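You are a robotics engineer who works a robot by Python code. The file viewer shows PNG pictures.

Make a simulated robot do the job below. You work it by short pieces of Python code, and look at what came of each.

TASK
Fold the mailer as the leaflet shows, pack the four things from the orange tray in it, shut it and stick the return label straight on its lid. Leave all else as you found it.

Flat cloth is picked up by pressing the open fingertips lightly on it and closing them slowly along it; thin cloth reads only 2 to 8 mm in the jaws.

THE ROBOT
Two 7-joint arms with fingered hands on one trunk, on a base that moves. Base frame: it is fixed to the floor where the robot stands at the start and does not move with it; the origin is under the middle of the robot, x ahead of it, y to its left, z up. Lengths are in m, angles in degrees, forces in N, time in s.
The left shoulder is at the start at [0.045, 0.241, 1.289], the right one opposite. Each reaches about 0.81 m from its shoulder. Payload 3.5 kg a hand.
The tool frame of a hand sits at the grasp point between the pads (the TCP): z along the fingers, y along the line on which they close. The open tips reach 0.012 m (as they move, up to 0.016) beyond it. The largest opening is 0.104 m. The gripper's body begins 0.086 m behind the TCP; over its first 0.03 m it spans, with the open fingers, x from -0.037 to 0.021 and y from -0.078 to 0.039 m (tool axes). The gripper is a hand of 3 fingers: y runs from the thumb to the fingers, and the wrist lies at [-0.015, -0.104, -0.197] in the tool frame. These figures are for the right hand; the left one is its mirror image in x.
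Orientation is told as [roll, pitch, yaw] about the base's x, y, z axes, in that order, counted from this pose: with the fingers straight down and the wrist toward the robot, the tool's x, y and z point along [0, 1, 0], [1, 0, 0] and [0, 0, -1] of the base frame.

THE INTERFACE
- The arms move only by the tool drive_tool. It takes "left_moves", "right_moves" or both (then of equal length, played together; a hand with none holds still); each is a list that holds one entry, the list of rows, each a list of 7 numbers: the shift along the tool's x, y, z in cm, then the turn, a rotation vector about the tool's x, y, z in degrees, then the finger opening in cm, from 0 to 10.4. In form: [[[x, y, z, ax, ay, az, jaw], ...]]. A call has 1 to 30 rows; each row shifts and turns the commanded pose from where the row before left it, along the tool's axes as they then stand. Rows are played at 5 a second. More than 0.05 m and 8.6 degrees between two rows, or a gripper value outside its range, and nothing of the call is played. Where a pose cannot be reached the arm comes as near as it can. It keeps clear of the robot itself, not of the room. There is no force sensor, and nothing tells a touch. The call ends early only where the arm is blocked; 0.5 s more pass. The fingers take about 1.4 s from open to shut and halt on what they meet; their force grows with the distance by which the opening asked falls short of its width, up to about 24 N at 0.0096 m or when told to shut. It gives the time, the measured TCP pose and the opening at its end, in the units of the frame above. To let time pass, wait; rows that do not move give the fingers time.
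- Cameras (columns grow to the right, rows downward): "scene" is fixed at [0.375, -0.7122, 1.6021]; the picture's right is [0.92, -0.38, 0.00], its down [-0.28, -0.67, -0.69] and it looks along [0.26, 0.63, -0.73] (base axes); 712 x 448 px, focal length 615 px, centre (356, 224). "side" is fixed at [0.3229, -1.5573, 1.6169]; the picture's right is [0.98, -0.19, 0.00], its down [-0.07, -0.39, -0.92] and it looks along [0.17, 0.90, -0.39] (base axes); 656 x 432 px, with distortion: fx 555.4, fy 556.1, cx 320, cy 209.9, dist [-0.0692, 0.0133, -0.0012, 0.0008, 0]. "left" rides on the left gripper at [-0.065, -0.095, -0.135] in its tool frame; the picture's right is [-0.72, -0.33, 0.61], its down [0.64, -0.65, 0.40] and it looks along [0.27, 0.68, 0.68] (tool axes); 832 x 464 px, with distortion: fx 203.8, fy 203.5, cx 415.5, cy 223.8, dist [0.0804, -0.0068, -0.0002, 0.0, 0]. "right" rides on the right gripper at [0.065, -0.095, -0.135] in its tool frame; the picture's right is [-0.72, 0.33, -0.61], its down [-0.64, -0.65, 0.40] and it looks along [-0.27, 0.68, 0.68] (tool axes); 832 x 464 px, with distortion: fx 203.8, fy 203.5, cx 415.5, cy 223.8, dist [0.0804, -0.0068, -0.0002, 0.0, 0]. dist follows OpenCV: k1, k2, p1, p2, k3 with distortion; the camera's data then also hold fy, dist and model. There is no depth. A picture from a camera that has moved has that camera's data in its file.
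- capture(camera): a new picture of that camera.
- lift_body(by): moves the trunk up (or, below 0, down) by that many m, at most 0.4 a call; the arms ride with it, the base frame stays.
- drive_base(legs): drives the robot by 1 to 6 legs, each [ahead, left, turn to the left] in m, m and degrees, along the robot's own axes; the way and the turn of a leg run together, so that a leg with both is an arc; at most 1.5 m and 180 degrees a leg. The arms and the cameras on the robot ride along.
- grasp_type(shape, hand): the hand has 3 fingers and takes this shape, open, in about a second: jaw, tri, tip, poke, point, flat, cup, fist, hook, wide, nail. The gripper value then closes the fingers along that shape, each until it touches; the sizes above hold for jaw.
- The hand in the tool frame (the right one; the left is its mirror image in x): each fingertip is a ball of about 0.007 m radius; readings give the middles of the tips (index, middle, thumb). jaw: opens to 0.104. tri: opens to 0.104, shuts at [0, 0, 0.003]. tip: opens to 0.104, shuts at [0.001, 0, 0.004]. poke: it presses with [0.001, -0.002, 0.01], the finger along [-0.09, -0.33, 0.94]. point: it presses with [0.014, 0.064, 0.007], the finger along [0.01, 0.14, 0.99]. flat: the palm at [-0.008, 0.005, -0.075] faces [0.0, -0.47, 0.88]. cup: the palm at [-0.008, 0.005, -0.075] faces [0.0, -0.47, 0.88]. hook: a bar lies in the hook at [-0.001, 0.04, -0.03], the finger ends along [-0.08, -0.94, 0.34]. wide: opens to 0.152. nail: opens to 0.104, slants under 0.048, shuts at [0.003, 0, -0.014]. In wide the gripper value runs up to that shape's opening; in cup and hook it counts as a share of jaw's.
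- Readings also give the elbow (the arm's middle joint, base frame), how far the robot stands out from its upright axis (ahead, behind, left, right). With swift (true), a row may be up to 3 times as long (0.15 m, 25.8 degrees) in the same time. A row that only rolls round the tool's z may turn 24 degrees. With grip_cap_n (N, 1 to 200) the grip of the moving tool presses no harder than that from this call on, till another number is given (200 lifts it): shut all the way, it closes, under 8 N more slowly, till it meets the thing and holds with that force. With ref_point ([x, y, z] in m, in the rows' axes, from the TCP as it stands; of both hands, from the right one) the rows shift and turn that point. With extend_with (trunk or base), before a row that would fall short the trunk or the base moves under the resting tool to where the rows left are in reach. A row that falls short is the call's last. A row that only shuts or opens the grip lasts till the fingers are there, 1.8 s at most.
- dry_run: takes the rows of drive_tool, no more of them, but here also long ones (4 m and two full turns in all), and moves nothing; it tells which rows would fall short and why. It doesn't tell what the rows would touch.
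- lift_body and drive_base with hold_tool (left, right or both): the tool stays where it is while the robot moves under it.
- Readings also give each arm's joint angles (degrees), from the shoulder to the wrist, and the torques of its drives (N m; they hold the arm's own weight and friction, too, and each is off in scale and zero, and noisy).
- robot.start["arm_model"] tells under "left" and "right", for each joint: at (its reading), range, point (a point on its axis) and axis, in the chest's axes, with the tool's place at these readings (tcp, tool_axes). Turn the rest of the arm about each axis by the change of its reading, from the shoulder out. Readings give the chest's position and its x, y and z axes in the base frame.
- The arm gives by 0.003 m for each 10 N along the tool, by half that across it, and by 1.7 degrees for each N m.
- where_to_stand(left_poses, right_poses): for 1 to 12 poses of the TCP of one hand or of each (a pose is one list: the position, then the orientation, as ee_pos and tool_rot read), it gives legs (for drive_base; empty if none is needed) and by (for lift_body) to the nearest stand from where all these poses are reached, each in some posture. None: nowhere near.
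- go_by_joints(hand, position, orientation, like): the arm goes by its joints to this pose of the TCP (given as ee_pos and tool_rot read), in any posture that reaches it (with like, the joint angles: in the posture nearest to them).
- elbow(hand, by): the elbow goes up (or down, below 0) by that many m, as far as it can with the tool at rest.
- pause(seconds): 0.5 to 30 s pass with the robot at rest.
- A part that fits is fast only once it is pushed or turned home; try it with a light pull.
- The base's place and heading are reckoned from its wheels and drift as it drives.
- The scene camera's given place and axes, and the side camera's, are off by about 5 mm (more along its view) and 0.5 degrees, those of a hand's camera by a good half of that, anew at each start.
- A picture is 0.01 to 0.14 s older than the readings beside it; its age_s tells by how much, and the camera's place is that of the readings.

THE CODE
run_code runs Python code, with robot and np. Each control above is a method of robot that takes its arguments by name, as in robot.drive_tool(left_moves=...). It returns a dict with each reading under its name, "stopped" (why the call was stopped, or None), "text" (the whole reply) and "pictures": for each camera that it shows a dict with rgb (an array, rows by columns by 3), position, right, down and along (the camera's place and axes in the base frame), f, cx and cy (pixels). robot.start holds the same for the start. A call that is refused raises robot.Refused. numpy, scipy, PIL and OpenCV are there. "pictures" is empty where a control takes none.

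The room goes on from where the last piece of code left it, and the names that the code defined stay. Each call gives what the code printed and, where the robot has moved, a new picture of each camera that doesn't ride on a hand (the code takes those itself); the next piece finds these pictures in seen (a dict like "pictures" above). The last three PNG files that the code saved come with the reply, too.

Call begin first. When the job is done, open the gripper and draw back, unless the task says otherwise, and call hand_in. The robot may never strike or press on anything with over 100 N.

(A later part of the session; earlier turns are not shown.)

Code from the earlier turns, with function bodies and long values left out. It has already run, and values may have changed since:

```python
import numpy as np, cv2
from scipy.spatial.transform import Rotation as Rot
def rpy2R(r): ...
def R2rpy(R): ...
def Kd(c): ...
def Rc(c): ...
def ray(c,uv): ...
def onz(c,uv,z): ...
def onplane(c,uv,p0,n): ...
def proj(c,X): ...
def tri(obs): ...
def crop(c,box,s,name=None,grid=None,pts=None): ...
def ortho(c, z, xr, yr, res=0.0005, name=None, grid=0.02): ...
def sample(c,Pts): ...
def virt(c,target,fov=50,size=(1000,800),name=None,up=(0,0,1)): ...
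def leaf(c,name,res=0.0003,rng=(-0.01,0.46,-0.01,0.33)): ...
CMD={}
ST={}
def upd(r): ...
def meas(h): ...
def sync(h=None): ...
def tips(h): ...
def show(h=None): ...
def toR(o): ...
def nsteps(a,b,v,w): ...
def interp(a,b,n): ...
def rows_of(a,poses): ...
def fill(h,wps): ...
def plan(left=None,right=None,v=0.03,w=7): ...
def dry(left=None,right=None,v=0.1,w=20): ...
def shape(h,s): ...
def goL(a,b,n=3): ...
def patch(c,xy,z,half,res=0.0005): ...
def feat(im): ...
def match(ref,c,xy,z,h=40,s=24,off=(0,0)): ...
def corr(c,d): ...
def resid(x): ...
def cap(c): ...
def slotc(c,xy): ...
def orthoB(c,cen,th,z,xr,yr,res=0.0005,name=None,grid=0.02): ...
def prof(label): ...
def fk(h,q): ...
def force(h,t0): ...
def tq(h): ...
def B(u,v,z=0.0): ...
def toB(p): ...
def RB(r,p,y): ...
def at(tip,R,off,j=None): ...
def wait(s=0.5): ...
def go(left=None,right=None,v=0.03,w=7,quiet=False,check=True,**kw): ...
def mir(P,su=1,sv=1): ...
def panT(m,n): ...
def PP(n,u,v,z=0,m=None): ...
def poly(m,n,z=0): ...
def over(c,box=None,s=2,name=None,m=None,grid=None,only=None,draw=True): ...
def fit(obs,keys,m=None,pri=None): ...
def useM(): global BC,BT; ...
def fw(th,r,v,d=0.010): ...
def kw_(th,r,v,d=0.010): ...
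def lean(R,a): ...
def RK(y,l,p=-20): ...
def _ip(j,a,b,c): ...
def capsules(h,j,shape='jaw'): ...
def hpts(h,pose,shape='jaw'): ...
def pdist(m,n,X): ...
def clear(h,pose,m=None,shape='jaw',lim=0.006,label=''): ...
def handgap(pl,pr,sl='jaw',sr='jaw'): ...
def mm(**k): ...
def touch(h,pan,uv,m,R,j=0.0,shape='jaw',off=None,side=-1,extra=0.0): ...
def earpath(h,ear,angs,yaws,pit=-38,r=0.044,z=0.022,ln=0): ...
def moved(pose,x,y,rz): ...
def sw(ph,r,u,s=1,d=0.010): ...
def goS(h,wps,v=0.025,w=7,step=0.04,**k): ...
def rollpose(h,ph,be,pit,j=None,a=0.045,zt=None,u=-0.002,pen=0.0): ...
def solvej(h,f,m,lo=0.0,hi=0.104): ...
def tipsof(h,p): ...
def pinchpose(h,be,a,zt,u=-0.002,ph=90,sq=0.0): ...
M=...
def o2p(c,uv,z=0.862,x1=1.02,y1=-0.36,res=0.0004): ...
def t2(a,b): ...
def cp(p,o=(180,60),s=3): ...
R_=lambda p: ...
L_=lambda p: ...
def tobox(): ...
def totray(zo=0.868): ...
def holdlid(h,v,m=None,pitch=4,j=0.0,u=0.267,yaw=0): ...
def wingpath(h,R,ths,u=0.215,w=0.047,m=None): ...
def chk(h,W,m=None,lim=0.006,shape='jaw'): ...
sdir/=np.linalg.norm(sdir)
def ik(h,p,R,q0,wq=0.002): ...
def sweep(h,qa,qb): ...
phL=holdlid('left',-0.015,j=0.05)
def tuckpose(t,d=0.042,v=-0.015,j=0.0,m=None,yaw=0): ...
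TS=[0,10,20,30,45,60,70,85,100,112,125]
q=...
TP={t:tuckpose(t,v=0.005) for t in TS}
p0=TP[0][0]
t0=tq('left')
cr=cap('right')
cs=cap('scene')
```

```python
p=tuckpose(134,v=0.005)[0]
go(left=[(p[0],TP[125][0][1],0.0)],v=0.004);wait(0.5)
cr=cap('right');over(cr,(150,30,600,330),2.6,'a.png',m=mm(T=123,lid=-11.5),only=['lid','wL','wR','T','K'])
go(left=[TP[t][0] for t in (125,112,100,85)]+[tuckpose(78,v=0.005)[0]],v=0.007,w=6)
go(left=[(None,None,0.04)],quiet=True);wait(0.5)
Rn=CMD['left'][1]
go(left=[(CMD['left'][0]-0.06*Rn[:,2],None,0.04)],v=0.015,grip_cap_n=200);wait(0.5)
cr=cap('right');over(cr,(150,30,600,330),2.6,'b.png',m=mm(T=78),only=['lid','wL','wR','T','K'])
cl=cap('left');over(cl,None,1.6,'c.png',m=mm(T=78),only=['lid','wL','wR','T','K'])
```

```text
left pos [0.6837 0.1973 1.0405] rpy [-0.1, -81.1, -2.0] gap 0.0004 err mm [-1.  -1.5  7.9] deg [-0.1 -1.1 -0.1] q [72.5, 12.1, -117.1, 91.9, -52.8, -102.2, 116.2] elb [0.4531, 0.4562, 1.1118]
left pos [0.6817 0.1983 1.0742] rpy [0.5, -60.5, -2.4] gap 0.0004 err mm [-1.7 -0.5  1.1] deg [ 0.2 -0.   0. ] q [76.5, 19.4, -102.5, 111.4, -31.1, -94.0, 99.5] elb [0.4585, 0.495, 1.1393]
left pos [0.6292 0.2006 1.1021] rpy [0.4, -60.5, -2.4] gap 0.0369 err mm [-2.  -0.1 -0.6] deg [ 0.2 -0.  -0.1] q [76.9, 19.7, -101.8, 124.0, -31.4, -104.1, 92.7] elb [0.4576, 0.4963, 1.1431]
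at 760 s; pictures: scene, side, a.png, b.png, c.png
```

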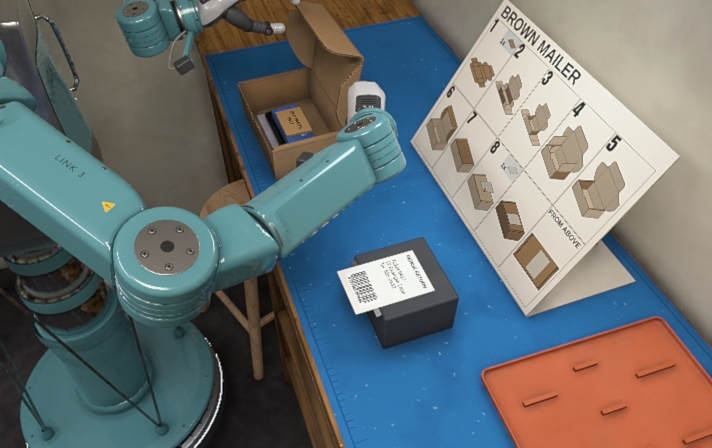

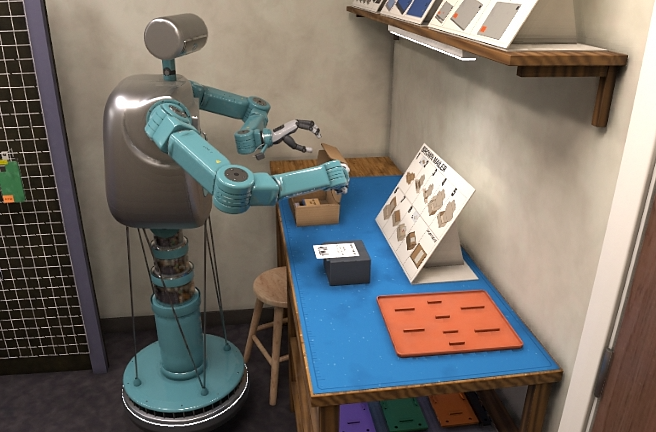

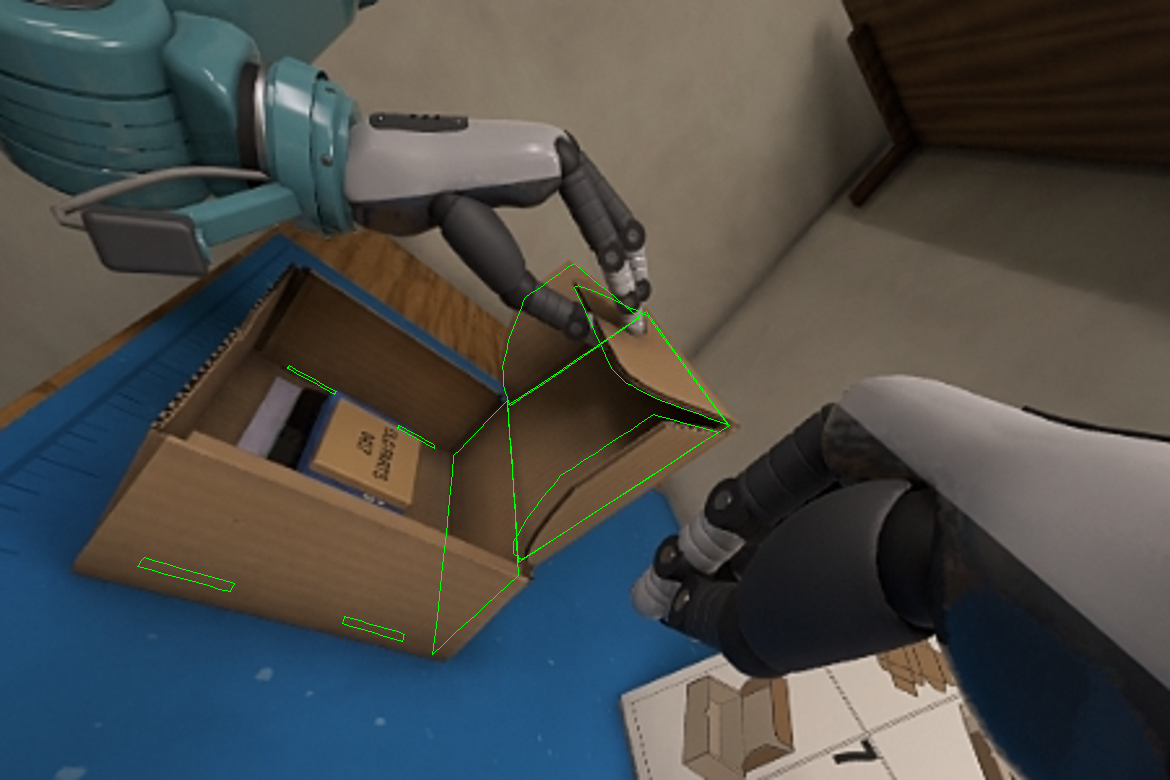

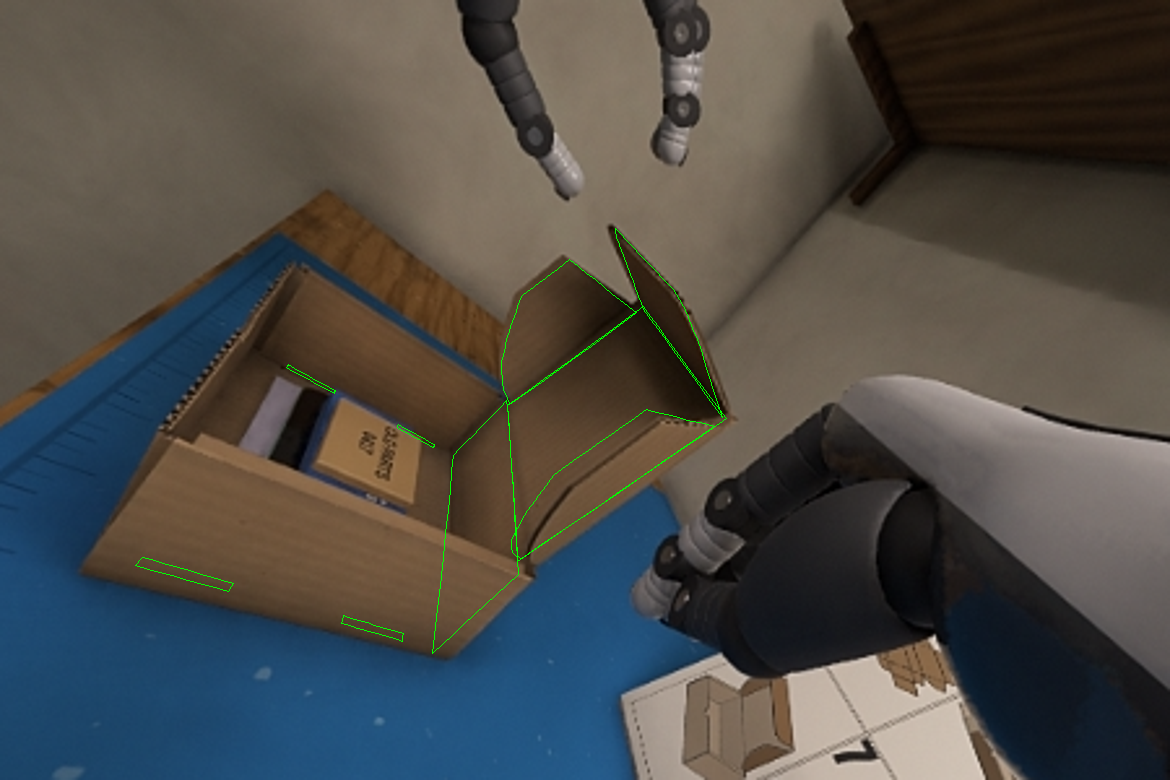

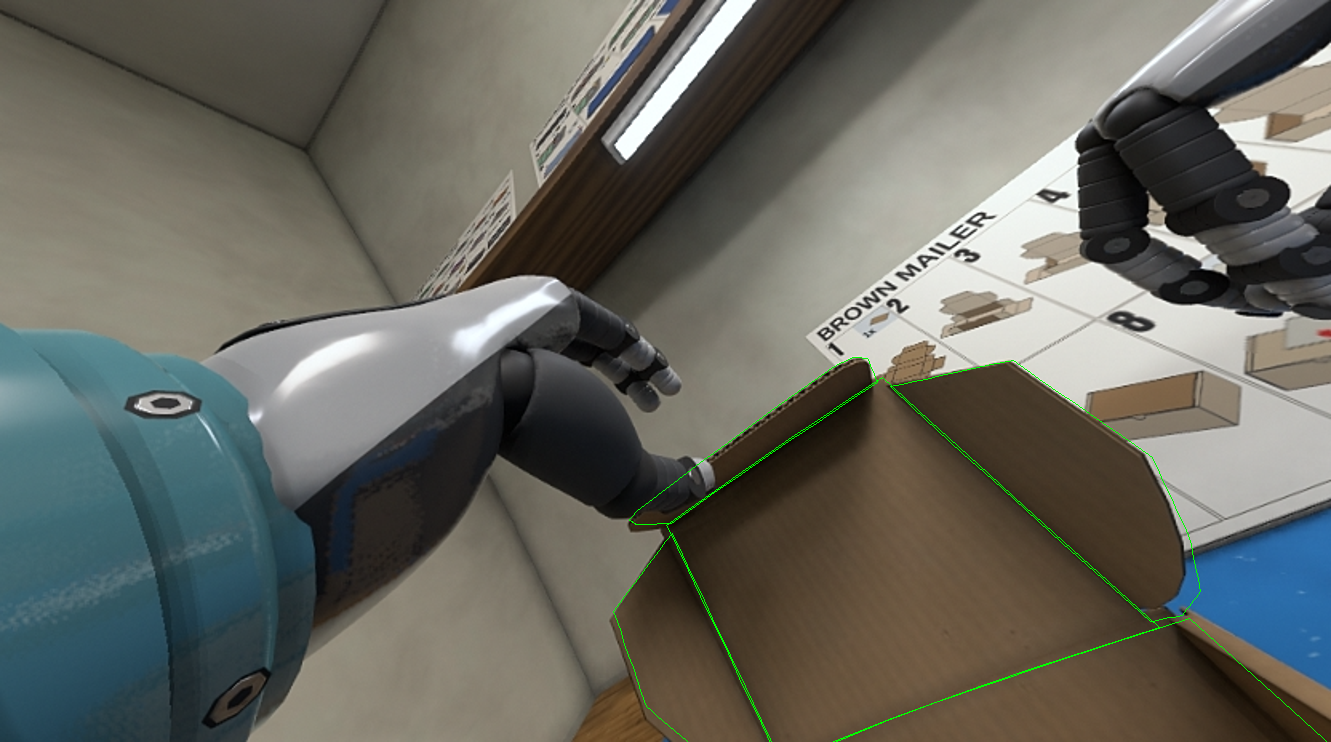

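```python
M.update(T=78,x=M['x']+0.001,rz=-1.7,lid=-10,K=87);useM()
def lidm(al,wing=94,T=None):
    m=mm(wL=wing,wR=wing);m['K']=float(np.interp(al,[40,100],[89,87]));m['lid']=180-al-m['K']
    if T is not None: m['T']=T
    return m
def straddle(h,al,wing=94,s0=0.097,j=0.042,vin=0.031,m=None):
    sg=1 if h=='left' else -1;k='wL' if h=='left' else 'wR';m=m or lidm(al,wing)
    T=panT(m,'lid');sv,vv,nv=T[:3,0],T[:3,1]*sg,T[:3,2]
    D=j+0.0145;d=-vv*vin-nv*np.sqrt(D*D-vin*vin);d/=np.linalg.norm(d)
    R=rpy2R([0,-np.degrees(np.arcsin(d[2])),np.degrees(np.arctan2(d[1],d[0]))])
    p=PP('lid',0.137+s0,sg*0.09,0.012,m)
    for _ in range(25):
        N,X,r=hpts(h,(p,R,j));N=np.array(N);th=np.char.startswith(N,'thb');fi=np.char.startswith(N,'idx')|np.char.startswith(N,'mid')
        Tw=panT(m,k);gw=(-(X[th]-Tw[:3,3])@Tw[:3,2]-0.003-r[th]).min()
        gl=(-(X[fi]-T[:3,3])@nv-0.003-r[fi]).min()
        tb=p+R@np.array([0,-(j/2+0.0075),0.002]);gs=(tb-T[:3,3])@sv-0.137-s0
        p=p-vv*gw*0.9+nv*gl*0.9-sv*gs*0.9
    return (p,R,j),m
AL=[103,95,85,75,65,55,45,38]
for al in AL:
    s0=np.interp(al,[38,103],[0.094,0.100])
    pl,m=straddle('left',al,s0=s0);pr,_=straddle('right',al,s0=s0)
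    Tl=panT(m,'lid');tb=pl[0]+pl[1]@np.array([0,-0.0285,0.002]);fb=pl[0]+pl[1]@np.array([0,0.028,0.004])
    clear('left',pl,m,lim=0.006,label='%d %s %s thumb %s fing %s gap %s'%(al,np.round(pl[0],3),np.round(R2rpy(pl[1])),np.round((tb-Tl[:3,3])@Tl[:3,:3],3),np.round((fb-Tl[:3,3])@Tl[:3,:3],3),handgap(pl,pr)))
```

```text
103 [0.718 0.302 1.023] [  0.  11. -36.] thumb [0.237 0.125 0.025] fing [ 0.235  0.094 -0.022] gap ('palm', 'palm', 127) left 
95 [0.701 0.297 1.024] [  0.   4. -35.] thumb [0.236 0.119 0.029] fing [ 0.234  0.088 -0.018] gap ('palm', 'palm', 127) left lid:idx2 +5
85 [0.679 0.291 1.022] [ -0.  -4. -35.] thumb [0.235 0.112 0.033] fing [ 0.233  0.081 -0.014] gap ('idx0', 'idx0', 120) left lid:idx2 +0
75 [0.661 0.284 1.016] [  0. -12. -36.] thumb [0.234 0.105 0.033] fing [ 0.232  0.073 -0.014] gap ('idx0', 'idx0', 112) left lid:idx2 +0; wL:thb2 +2,thb1 +5
65 [0.645 0.283 1.008] [ -0. -21. -38.] thumb [0.233 0.103 0.033] fing [ 0.232  0.072 -0.014] gap ('idx1', 'idx1', 114) left lid:idx2 +0; wL:thb2 +0,thb1 +5
55 [0.632 0.284 0.997] [  0. -29. -40.] thumb [0.233 0.103 0.033] fing [ 0.231  0.072 -0.014] gap ('idx1', 'idx1', 117) left lid:idx2 +0; wL:thb2 +0
45 [0.62  0.284 0.984] [ -0. -36. -45.] thumb [0.232 0.103 0.033] fing [ 0.23   0.071 -0.013] gap ('idx2', 'idx2', 121) left lid:idx2 +0; wL:thb2 +0
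38 [0.614 0.285 0.974] [ -0. -41. -49.] thumb [0.231 0.103 0.033] fing [ 0.229  0.071 -0.013] gap ('idx2', 'idx2', 121) left lid:idx2 +0; wL:thb2 +0
at 760 s; pictures: none, as the robot has not moved
```

```python
def straddle(h,al,wing=94,s0=0.097,j=0.042,vin=0.031,m=None,dp=None):
    sg=1 if h=='left' else -1;k='wL' if h=='left' else 'wR';m=m or lidm(al,wing)
    T=panT(m,'lid');sv,vv,nv=T[:3,0],T[:3,1]*sg,T[:3,2]
    D=j+0.0145;d=-vv*vin-nv*np.sqrt(D*D-vin*vin);d/=np.linalg.norm(d)
    pit=-np.degrees(np.arcsin(d[2]));pit=min(pit,-8) if dp is None else pit+dp
    R=rpy2R([0,pit,np.degrees(np.arctan2(d[1],d[0]))]);R=R@Rot.from_rotvec([0,-sg*np.interp(al,[45,100],[0,15]),0],degrees=True).as_matrix() if False else R
    R=Rot.from_rotvec(R[:,1]*(-sg)*np.interp(al,[45,100],[0,22]),degrees=True).as_matrix()@R
    p=PP('lid',0.137+s0,sg*0.09,0.012,m)
    for _ in range(25):
        N,X,r=hpts(h,(p,R,j));N=np.array(N);th=(N=='thb2');fi=(N=='idx2')|(N=='mid2')
        Tw=panT(m,k);gw=(-(X[th]-Tw[:3,3])@Tw[:3,2]-0.003-r[th]).min()
        gl=(-(X[fi]-T[:3,3])@nv-0.003-r[fi]).min()
        tb=p+R@np.array([0,-(j/2+0.0075),0.002]);gs=(tb-T[:3,3])@sv-0.137-s0
        p=p-vv*gw*0.9+nv*gl*0.9-sv*gs*0.9
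    return (p,R,j),m
def rep(al,s0,**k):
    pl,m=straddle('left',al,s0=s0,**k);pr,_=straddle('right',al,s0=s0,**k)
    Tl=panT(m,'lid');tb=pl[0]+pl[1]@np.array([0,-0.0285,0.002]);fb=pl[0]+pl[1]@np.array([0,0.028,0.004])
    clear('left',pl,m,lim=0.006,label='%d %s %s wrist %s thumb %s fing %s gap %s'%(al,np.round(pl[0],3),np.round(R2rpy(pl[1])),np.round(pl[0]+pl[1]@[0.015,-0.104,-0.197],2),np.round((tb-Tl[:3,3])@Tl[:3,:3],3),np.round((fb-Tl[:3,3])@Tl[:3,:3],3),handgap(pl,pr)))
    return pl,pr,m
CP={al:rep(al,np.interp(al,[38,103],[0.092,0.098])) for al in AL}
```

```text
103 [0.714 0.282 1.031] [-22.  -8. -36.] wrist [0.66 0.43 1.19] thumb [0.235 0.103 0.029] fing [ 0.251  0.071 -0.014] gap ('idx1', 'idx1', 120) left lid:idx2 +0,idx1 +3; T:idx1 +4,idx2 +6; wL:thb2 +0
95 [0.697 0.282 1.028] [-20.  -8. -35.] wrist [0.64 0.42 1.19] thumb [0.234 0.103 0.032] fing [ 0.244  0.072 -0.014] gap ('idx1', 'idx1', 120) left lid:idx2 +0,idx1 +5; wL:thb2 +0
85 [0.678 0.283 1.022] [-16.  -8. -35.] wrist [0.61 0.41 1.19] thumb [0.233 0.103 0.033] fing [ 0.235  0.072 -0.014] gap ('idx1', 'idx1', 118) left lid:idx2 +0; wL:thb2 +0
75 [0.662 0.283 1.014] [-12. -12. -36.] wrist [0.58 0.41 1.18] thumb [0.232 0.103 0.033] fing [ 0.231  0.072 -0.014] gap ('idx1', 'idx1', 117) left lid:idx2 +0; wL:thb2 +0
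65 [0.647 0.283 1.006] [ -8. -21. -38.] wrist [0.54 0.42 1.15] thumb [0.231 0.103 0.033] fing [ 0.23   0.071 -0.014] gap ('idx1', 'idx1', 118) left lid:idx2 +0; wL:thb2 +0
55 [0.633 0.284 0.995] [ -4. -29. -40.] wrist [0.51 0.43 1.12] thumb [0.231 0.103 0.033] fing [ 0.229  0.071 -0.014] gap ('idx1', 'idx1', 119) left lid:idx2 +0; wL:thb2 +0
45 [0.622 0.284 0.983] [ -0. -36. -45.] wrist [0.49 0.44 1.08] thumb [0.23  0.103 0.033] fing [ 0.228  0.071 -0.013] gap ('idx2', 'idx2', 121) left lid:idx2 +0; wL:thb2 +0
38 [0.615 0.285 0.973] [ -0. -41. -49.] wrist [0.49 0.45 1.05] thumb [0.229 0.103 0.033] fing [ 0.227  0.071 -0.013] gap ('idx2', 'idx2', 121) left lid:idx2 +0; wL:thb2 +0
at 760 s; pictures: none, as the robot has not moved
```

```python
ex=B(1,0)-B(0,0);ey=B(0,1)-B(0,0)
pl,pr,_=CP[103]
aL=(pl[0]+0.055*ey+0.004*ex,pl[1],0.042);aR=(pr[0]-0.055*ey+0.004*ex,pr[1],0.042)
WL=[((0.63,0.29,1.12),(0,-40,-15),0.042),((0.68,0.36,1.08),(-12,-15,-30),0.042),aL]
WR=[((0.69,-0.015,1.03),(10,-20,50),0.042),(aR[0]-0.02*ey,aR[1],0.042),aR]
chk('left',WL);chk('right',WR)
dry(left=WL+[CP[a][0] for a in AL],right=WR+[CP[a][1] for a in AL],v=0.05,w=9)
for a,b in zip(WL,WR): go(left=[a],right=[b],v=0.025);print(ST['stands out'])
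wait(0.5)
cl=cap('left');cr=cap('right')
over(cl,None,1.8,'a.png');over(cr,None,1.8,'b.png')
```

```text
every row is in reach
left fingertips at the last pose, as now bent (base frame): [[0.626, 0.263, 0.988], [0.638, 0.275, 0.988], [0.602, 0.299, 0.952]]
right fingertips at the last pose, as now bent (base frame): [[0.603, 0.116, 0.971], [0.621, 0.105, 0.974], [0.611, 0.11, 0.975]]
left pos [0.628  0.2899 1.1188] rpy [0.1, -40.4, -15.3] gap 0.0397 err mm [-2.  -0.1 -1.2] deg [-0.  -0.4 -0.2] q [88.9, 50.7, -92.7, 139.0, 4.0, -72.0, 87.8] elb [0.393, 0.6359, 1.2147]
right pos [ 0.6892 -0.015   1.0295] rpy [10.1, -20.2, 49.9] gap 0.0401 err mm [-0.8  0.  -0.5] deg [ 0.2 -0.1 -0.1] q [72.5, 57.7, -70.3, 92.1, 112.4, -40.3, -30.9] elb [0.374, -0.3022, 1.1795]
[0.604, 0.24, 0.518, 0.551]
left pos [0.6793 0.3592 1.0796] rpy [-11.7, -15.2, -30.1] gap 0.0397 err mm [-0.7 -0.8 -0.4] deg [ 0.2 -0.3 -0. ] q [108.6, 57.0, -108.3, 104.8, 89.6, -27.9, 20.8] elb [0.3602, 0.6593, 1.2762]
right pos [0.71   0.0304 1.0325] rpy [22.0, -8.2, 32.3] gap 0.0408 err mm [-0.2  0.5  1.5] deg [ 0.1 -0.2  0. ] q [81.9, 48.4, -79.0, 87.8, 98.2, -42.9, 6.0] elb [0.4176, -0.2673, 1.1931]
[0.639, 0.24, 0.55, 0.517]
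left pos [0.7197 0.3365 1.0304] rpy [-22.2, -8.0, -35.8] gap 0.0397 err mm [ 0.4 -0.1 -0.6] deg [-0.2  0.1 -0.2] q [92.8, 43.1, -95.3, 76.6, 121.6, -40.8, -14.2] elb [0.4192, 0.6061, 1.2286]
right pos [0.7106 0.0511 1.0304] rpy [22.0, -8.2, 32.3] gap 0.0408 err mm [-0.2  1.2 -0.6] deg [ 0.1 -0.2  0. ] q [82.3, 46.2, -79.8, 88.1, 95.3, -42.2, 9.7] elb [0.4246, -0.2603, 1.1936]
[0.654, 0.24, 0.492, 0.508]
at 765 s; pictures: scene, side, a.png, b.png
```

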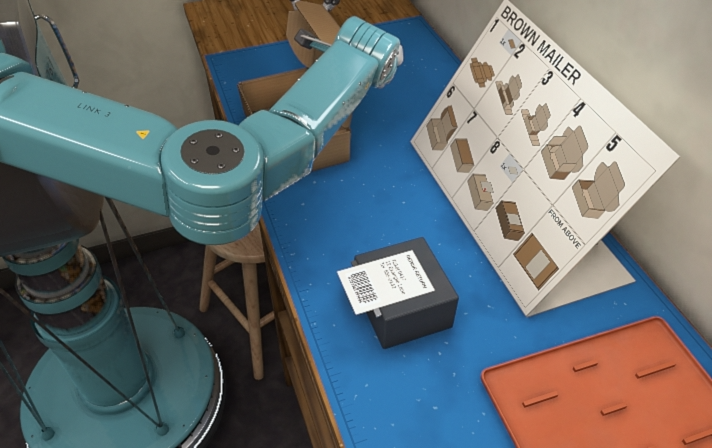

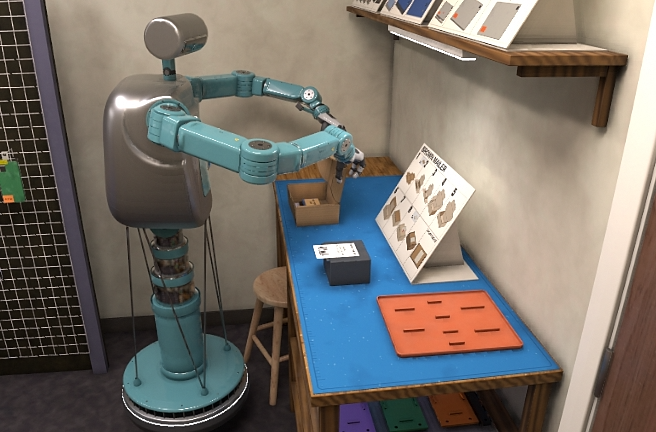

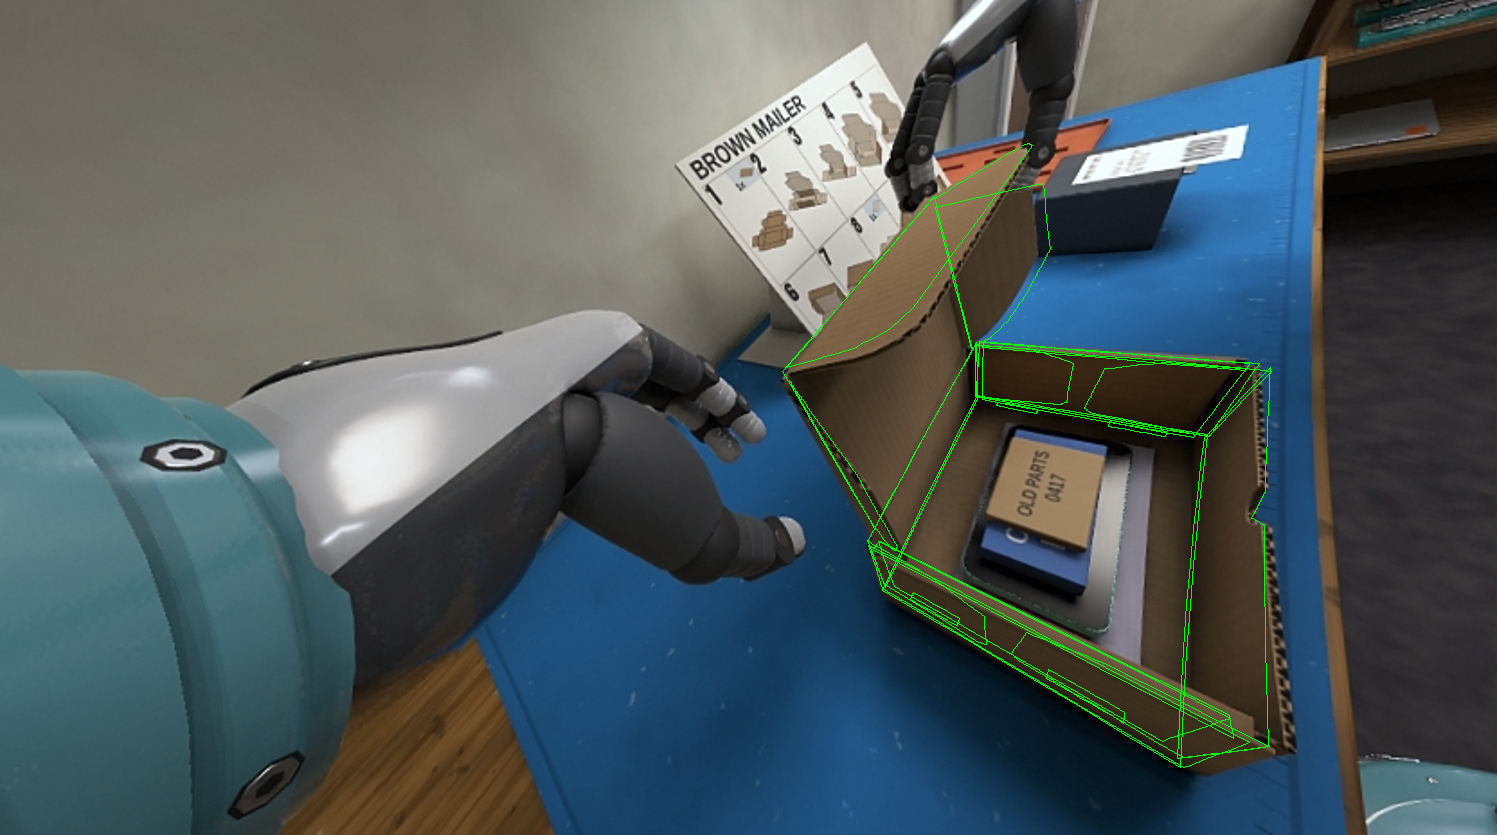

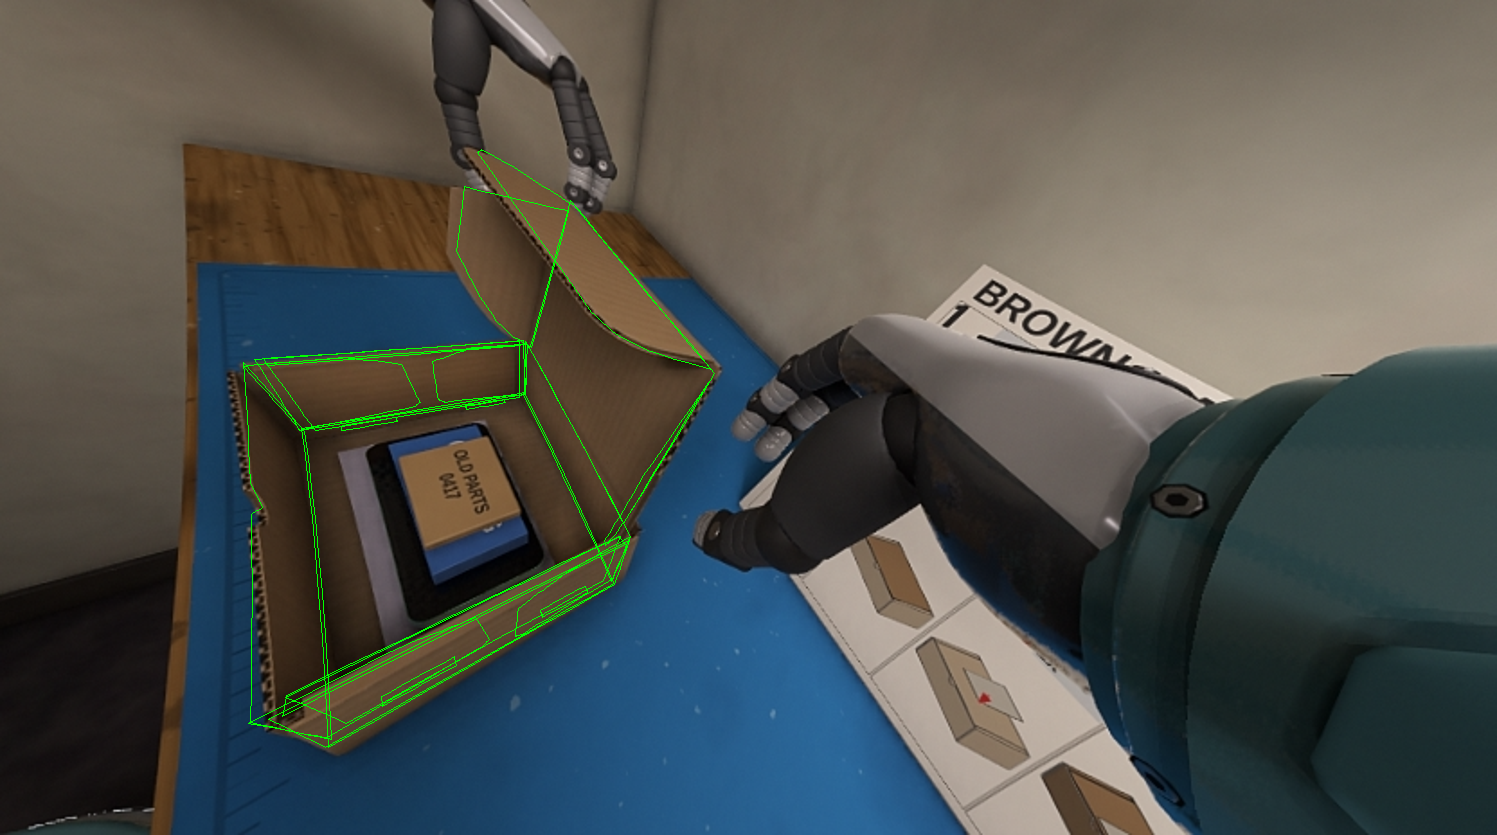

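```python
S=lambda p:np.array(p)/1.8-0.5
obs=[(cl,('F',-.137,.106),S((1285,751))),(cl,('F',-.137,-.106),S((1255,372))),(cl,('lid',.271,.096),S((787,375))),(cl,('wR',.244,-.156),S((1030,186))),(cl,('wR',.197,-.156),S((1038,252))),
(cr,('F',-.137,-.106),S((272,725))),(cr,('F',-.137,.106),S((238,372))),(cr,('lid',.271,-.096),S((717,369))),(cr,('wL',.244,.156),S((451,187))),(cr,('wL',.197,.156),S((448,255)))]
M.update(fit(obs,['x','y','rz','F','lid','wL','wR']));useM()
ex=B(1,0)-B(0,0);ey=B(0,1)-B(0,0)
over(cl,(600,100,832,464)[:0] or (400,50,760,450),2.6,'c.png')
al0=180-M['K']-M['lid'];print(al0)
CP={al:rep(al,np.interp(al,[38,103],[0.092,0.098])) for al in AL}
pl,pr,m=CP[103]
go(left=[(pl[0]+0.04*ey+0.004*ex,pl[1],0.042),(pl[0]+0.002*ex,pl[1],0.042)],right=[(pr[0]-0.04*ey+0.004*ex,pr[1],0.042),(pr[0]+0.002*ex,pr[1],0.042)],v=0.006);wait(0.5)
cl=cap('left');cr=cap('right')
over(cl,(330,50,760,450),2.6,'a.png',m=m,only=['lid','wL','wR','T','K','F']);over(cr,(80,50,510,450),2.6,'b.png',m=m,only=['lid','wL','wR','T','K','F'])
```

```text
{'x': 0.6265, 'y': 0.195, 'rz': 0.4, 'F': 82.1, 'lid': -7.9, 'wL': 60.7, 'wR': 52.4} res [-0.  -4.   1.  -5.2 -0.3 -0.1  0.9  0.2 -1.  -0.1 -0.1 -1.1 -1.9 -2.5 -0.2 -0.7  0.3  0.5 -0.2 -0.3]
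100.86925966964566
103 [0.714 0.284 1.031] [-22.  -8. -34.] wrist [0.66 0.43 1.19] thumb [0.235 0.103 0.029] fing [ 0.251  0.071 -0.014] gap ('idx1', 'idx1', 120) left lid:idx2 +0,idx1 +3; T:idx1 +4,idx2 +6; wL:thb2 +0
95 [0.698 0.284 1.028] [-20.  -8. -33.] wrist [0.63 0.42 1.19] thumb [0.234 0.103 0.032] fing [ 0.244  0.072 -0.014] gap ('idx1', 'idx1', 120) left lid:idx2 +0,idx1 +5; wL:thb2 +0
85 [0.679 0.284 1.022] [-16.  -8. -33.] wrist [0.61 0.41 1.19] thumb [0.233 0.103 0.033] fing [ 0.235  0.072 -0.014] gap ('idx1', 'idx1', 118) left lid:idx2 +0; wL:thb2 +0
75 [0.662 0.283 1.014] [-12. -12. -34.] wrist [0.57 0.41 1.18] thumb [0.232 0.103 0.033] fing [ 0.231  0.072 -0.014] gap ('idx1', 'idx1', 117) left lid:idx2 +0; wL:thb2 +0
65 [0.647 0.283 1.006] [ -8. -21. -35.] wrist [0.54 0.41 1.15] thumb [0.231 0.103 0.033] fing [ 0.23   0.071 -0.014] gap ('idx1', 'idx1', 118) left lid:idx2 +0; wL:thb2 +0
55 [0.634 0.283 0.995] [ -4. -29. -38.] wrist [0.51 0.42 1.12] thumb [0.231 0.103 0.033] fing [ 0.229  0.071 -0.014] gap ('idx1', 'idx1', 119) left lid:idx2 +0; wL:thb2 +0
45 [0.622 0.283 0.983] [ -0. -36. -42.] wrist [0.48 0.43 1.08] thumb [0.23  0.103 0.033] fing [ 0.228  0.071 -0.013] gap ('idx2', 'idx2', 121) left lid:idx2 +0; wL:thb2 +0
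38 [0.616 0.283 0.973] [  0. -41. -46.] wrist [0.48 0.44 1.05] thumb [0.229 0.103 0.033] fing [ 0.227  0.071 -0.013] gap ('idx2', 'idx2', 121) left lid:idx2 +0; wL:thb2 +0
left pos [0.7141 0.2835 1.0309] rpy [-21.8, -8.0, -33.7] gap 0.0428 err mm [-2.3 -0.6 -0.1] deg [ 0.2 -0.1 -0.2] q [97.3, 38.5, -102.0, 81.5, 115.1, -32.9, -0.1] elb [0.4303, 0.5852, 1.2417]
right pos [0.7168 0.107  1.0312] rpy [21.9, -8.1, 34.4] gap 0.0425 err mm [-1.  -0.3  0.2] deg [-0.  -0.1 -0. ] q [84.8, 37.7, -82.4, 84.3, 92.9, -41.4, 13.8] elb [0.451, -0.2239, 1.1977]
at 768 s; pictures: scene, side, c.png, a.png, b.png
```

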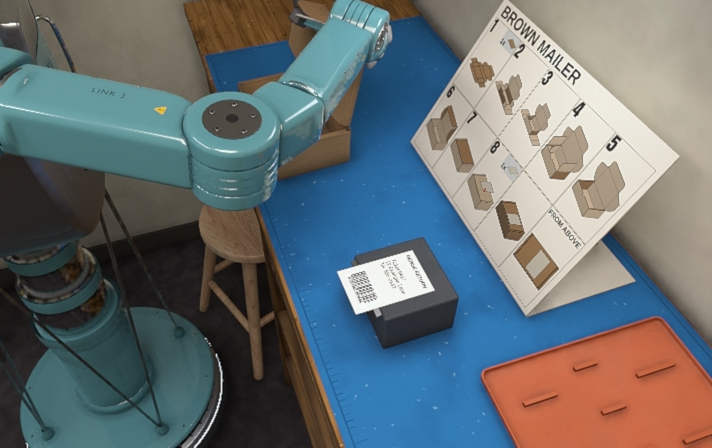

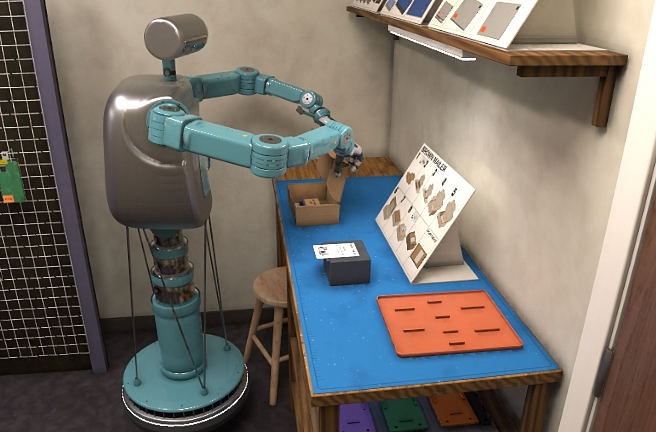

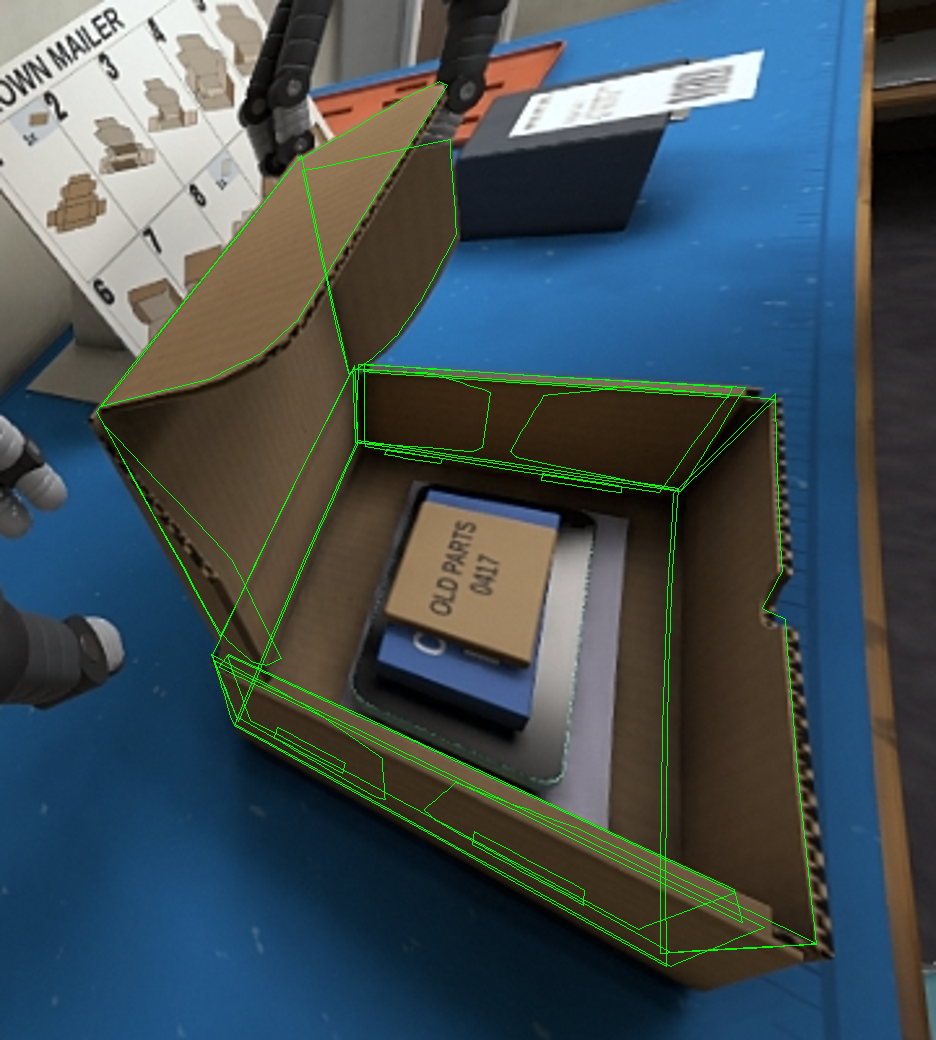

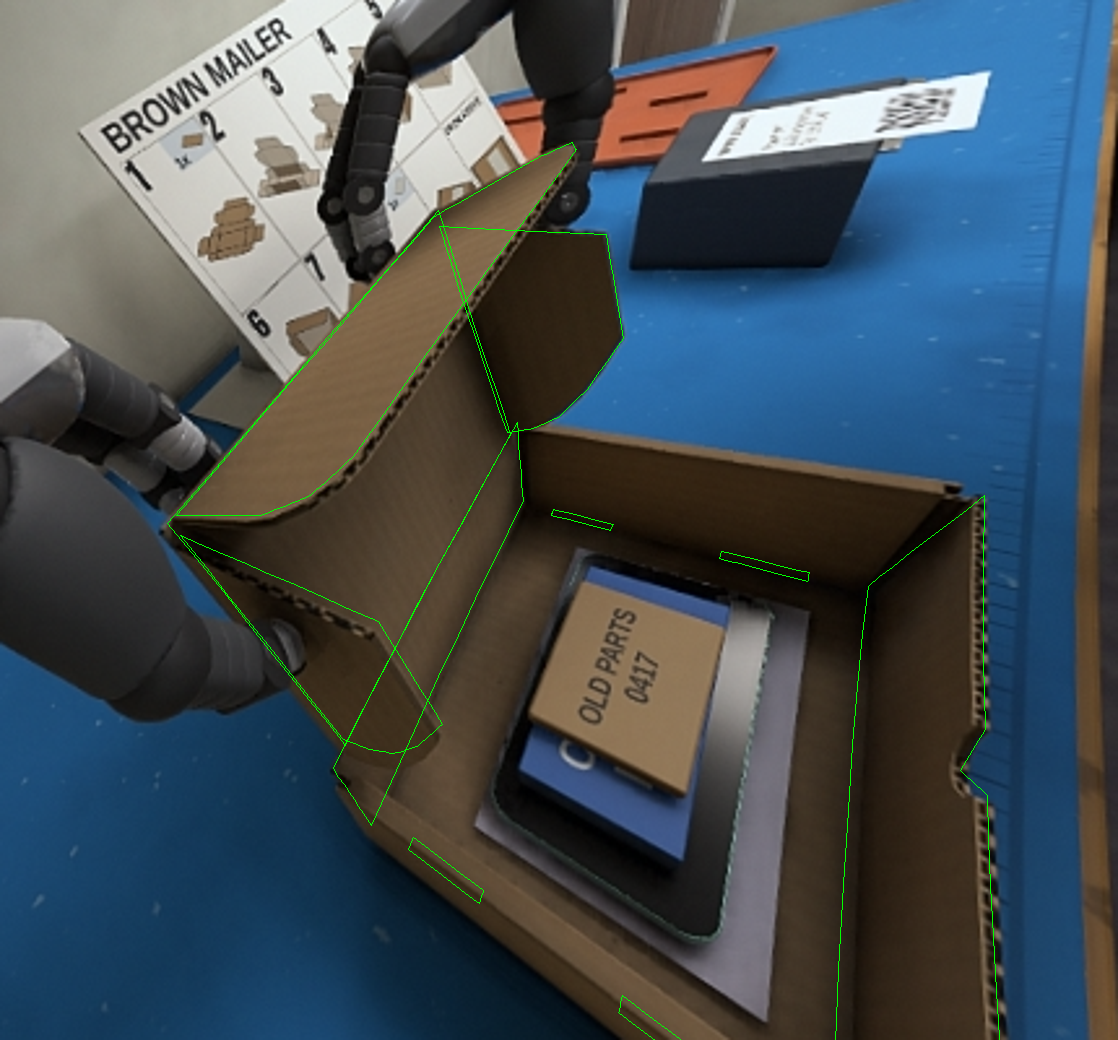

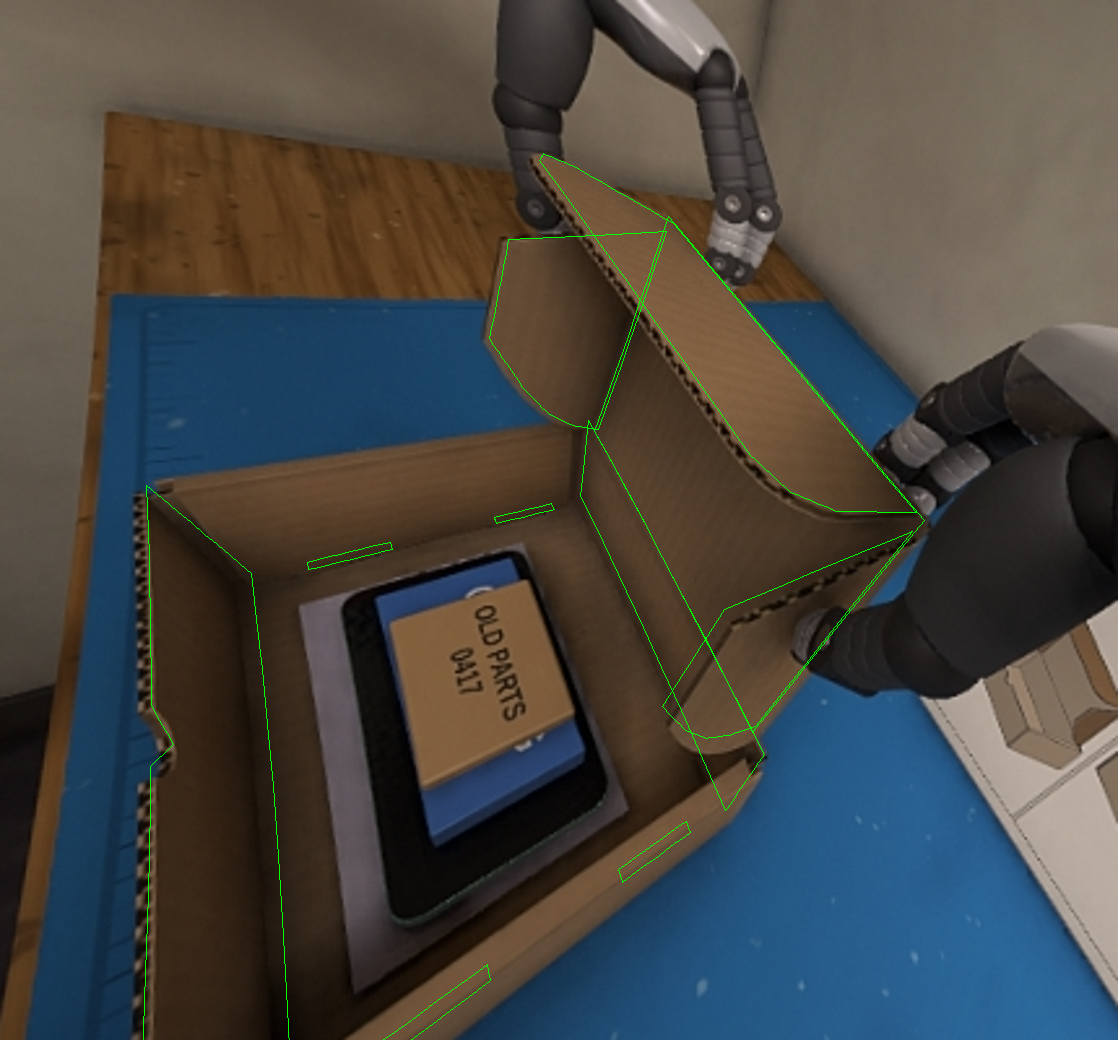

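```python
def cp(al,sq=0.0015):
    s0=np.interp(al,[38,103],[0.092,0.098]);pl,m=straddle('left',al,s0=s0);pr,_=straddle('right',al,s0=s0)
    return (pl[0]-sq*ey,pl[1],pl[2]),(pr[0]+sq*ey,pr[1],pr[2]),m
def look(m,only=['lid','wL','wR','T','K','F']):
    global cl,cr
    cl=cap('left');cr=cap('right')
    over(cl,(330,50,800,464),2.4,'a.png',m=m,only=only);over(cr,(30,50,510,464),2.4,'b.png',m=m,only=only)
P=[cp(a) for a in (103,95,85,75,68,62)]
go(left=[p[0] for p in P],right=[p[1] for p in P],v=0.006,w=4);wait(0.5);print(ST['stands out'])
look(P[-1][2]);cd=cap('side');over(cd,(260,110,380,240),8,'c.png',draw=False)
```

```text
left pos [0.6417 0.2814 1.0052] rpy [-6.6, -23.2, -36.1] gap 0.0406 err mm [-1.2 -0.4  2.1] deg [ 0.1 -0.2  0.2] q [90.9, 52.5, -104.2, 116.1, 29.0, -24.9, 65.5] elb [0.3828, 0.6435, 1.2201]
right pos [0.6434 0.1087 1.0032] rpy [6.7, -23.5, 37.2] gap 0.0401 err mm [-0.9  0.2  0.1] deg [ 0.2 -0.4  0.1] q [74.2, 50.0, -84.6, 117.4, 32.1, -35.2, 55.1] elb [0.401, -0.2731, 1.1672]
[0.563, 0.24, 0.531, 0.516]
at 773 s; pictures: scene, side, a.png, b.png, c.png
```

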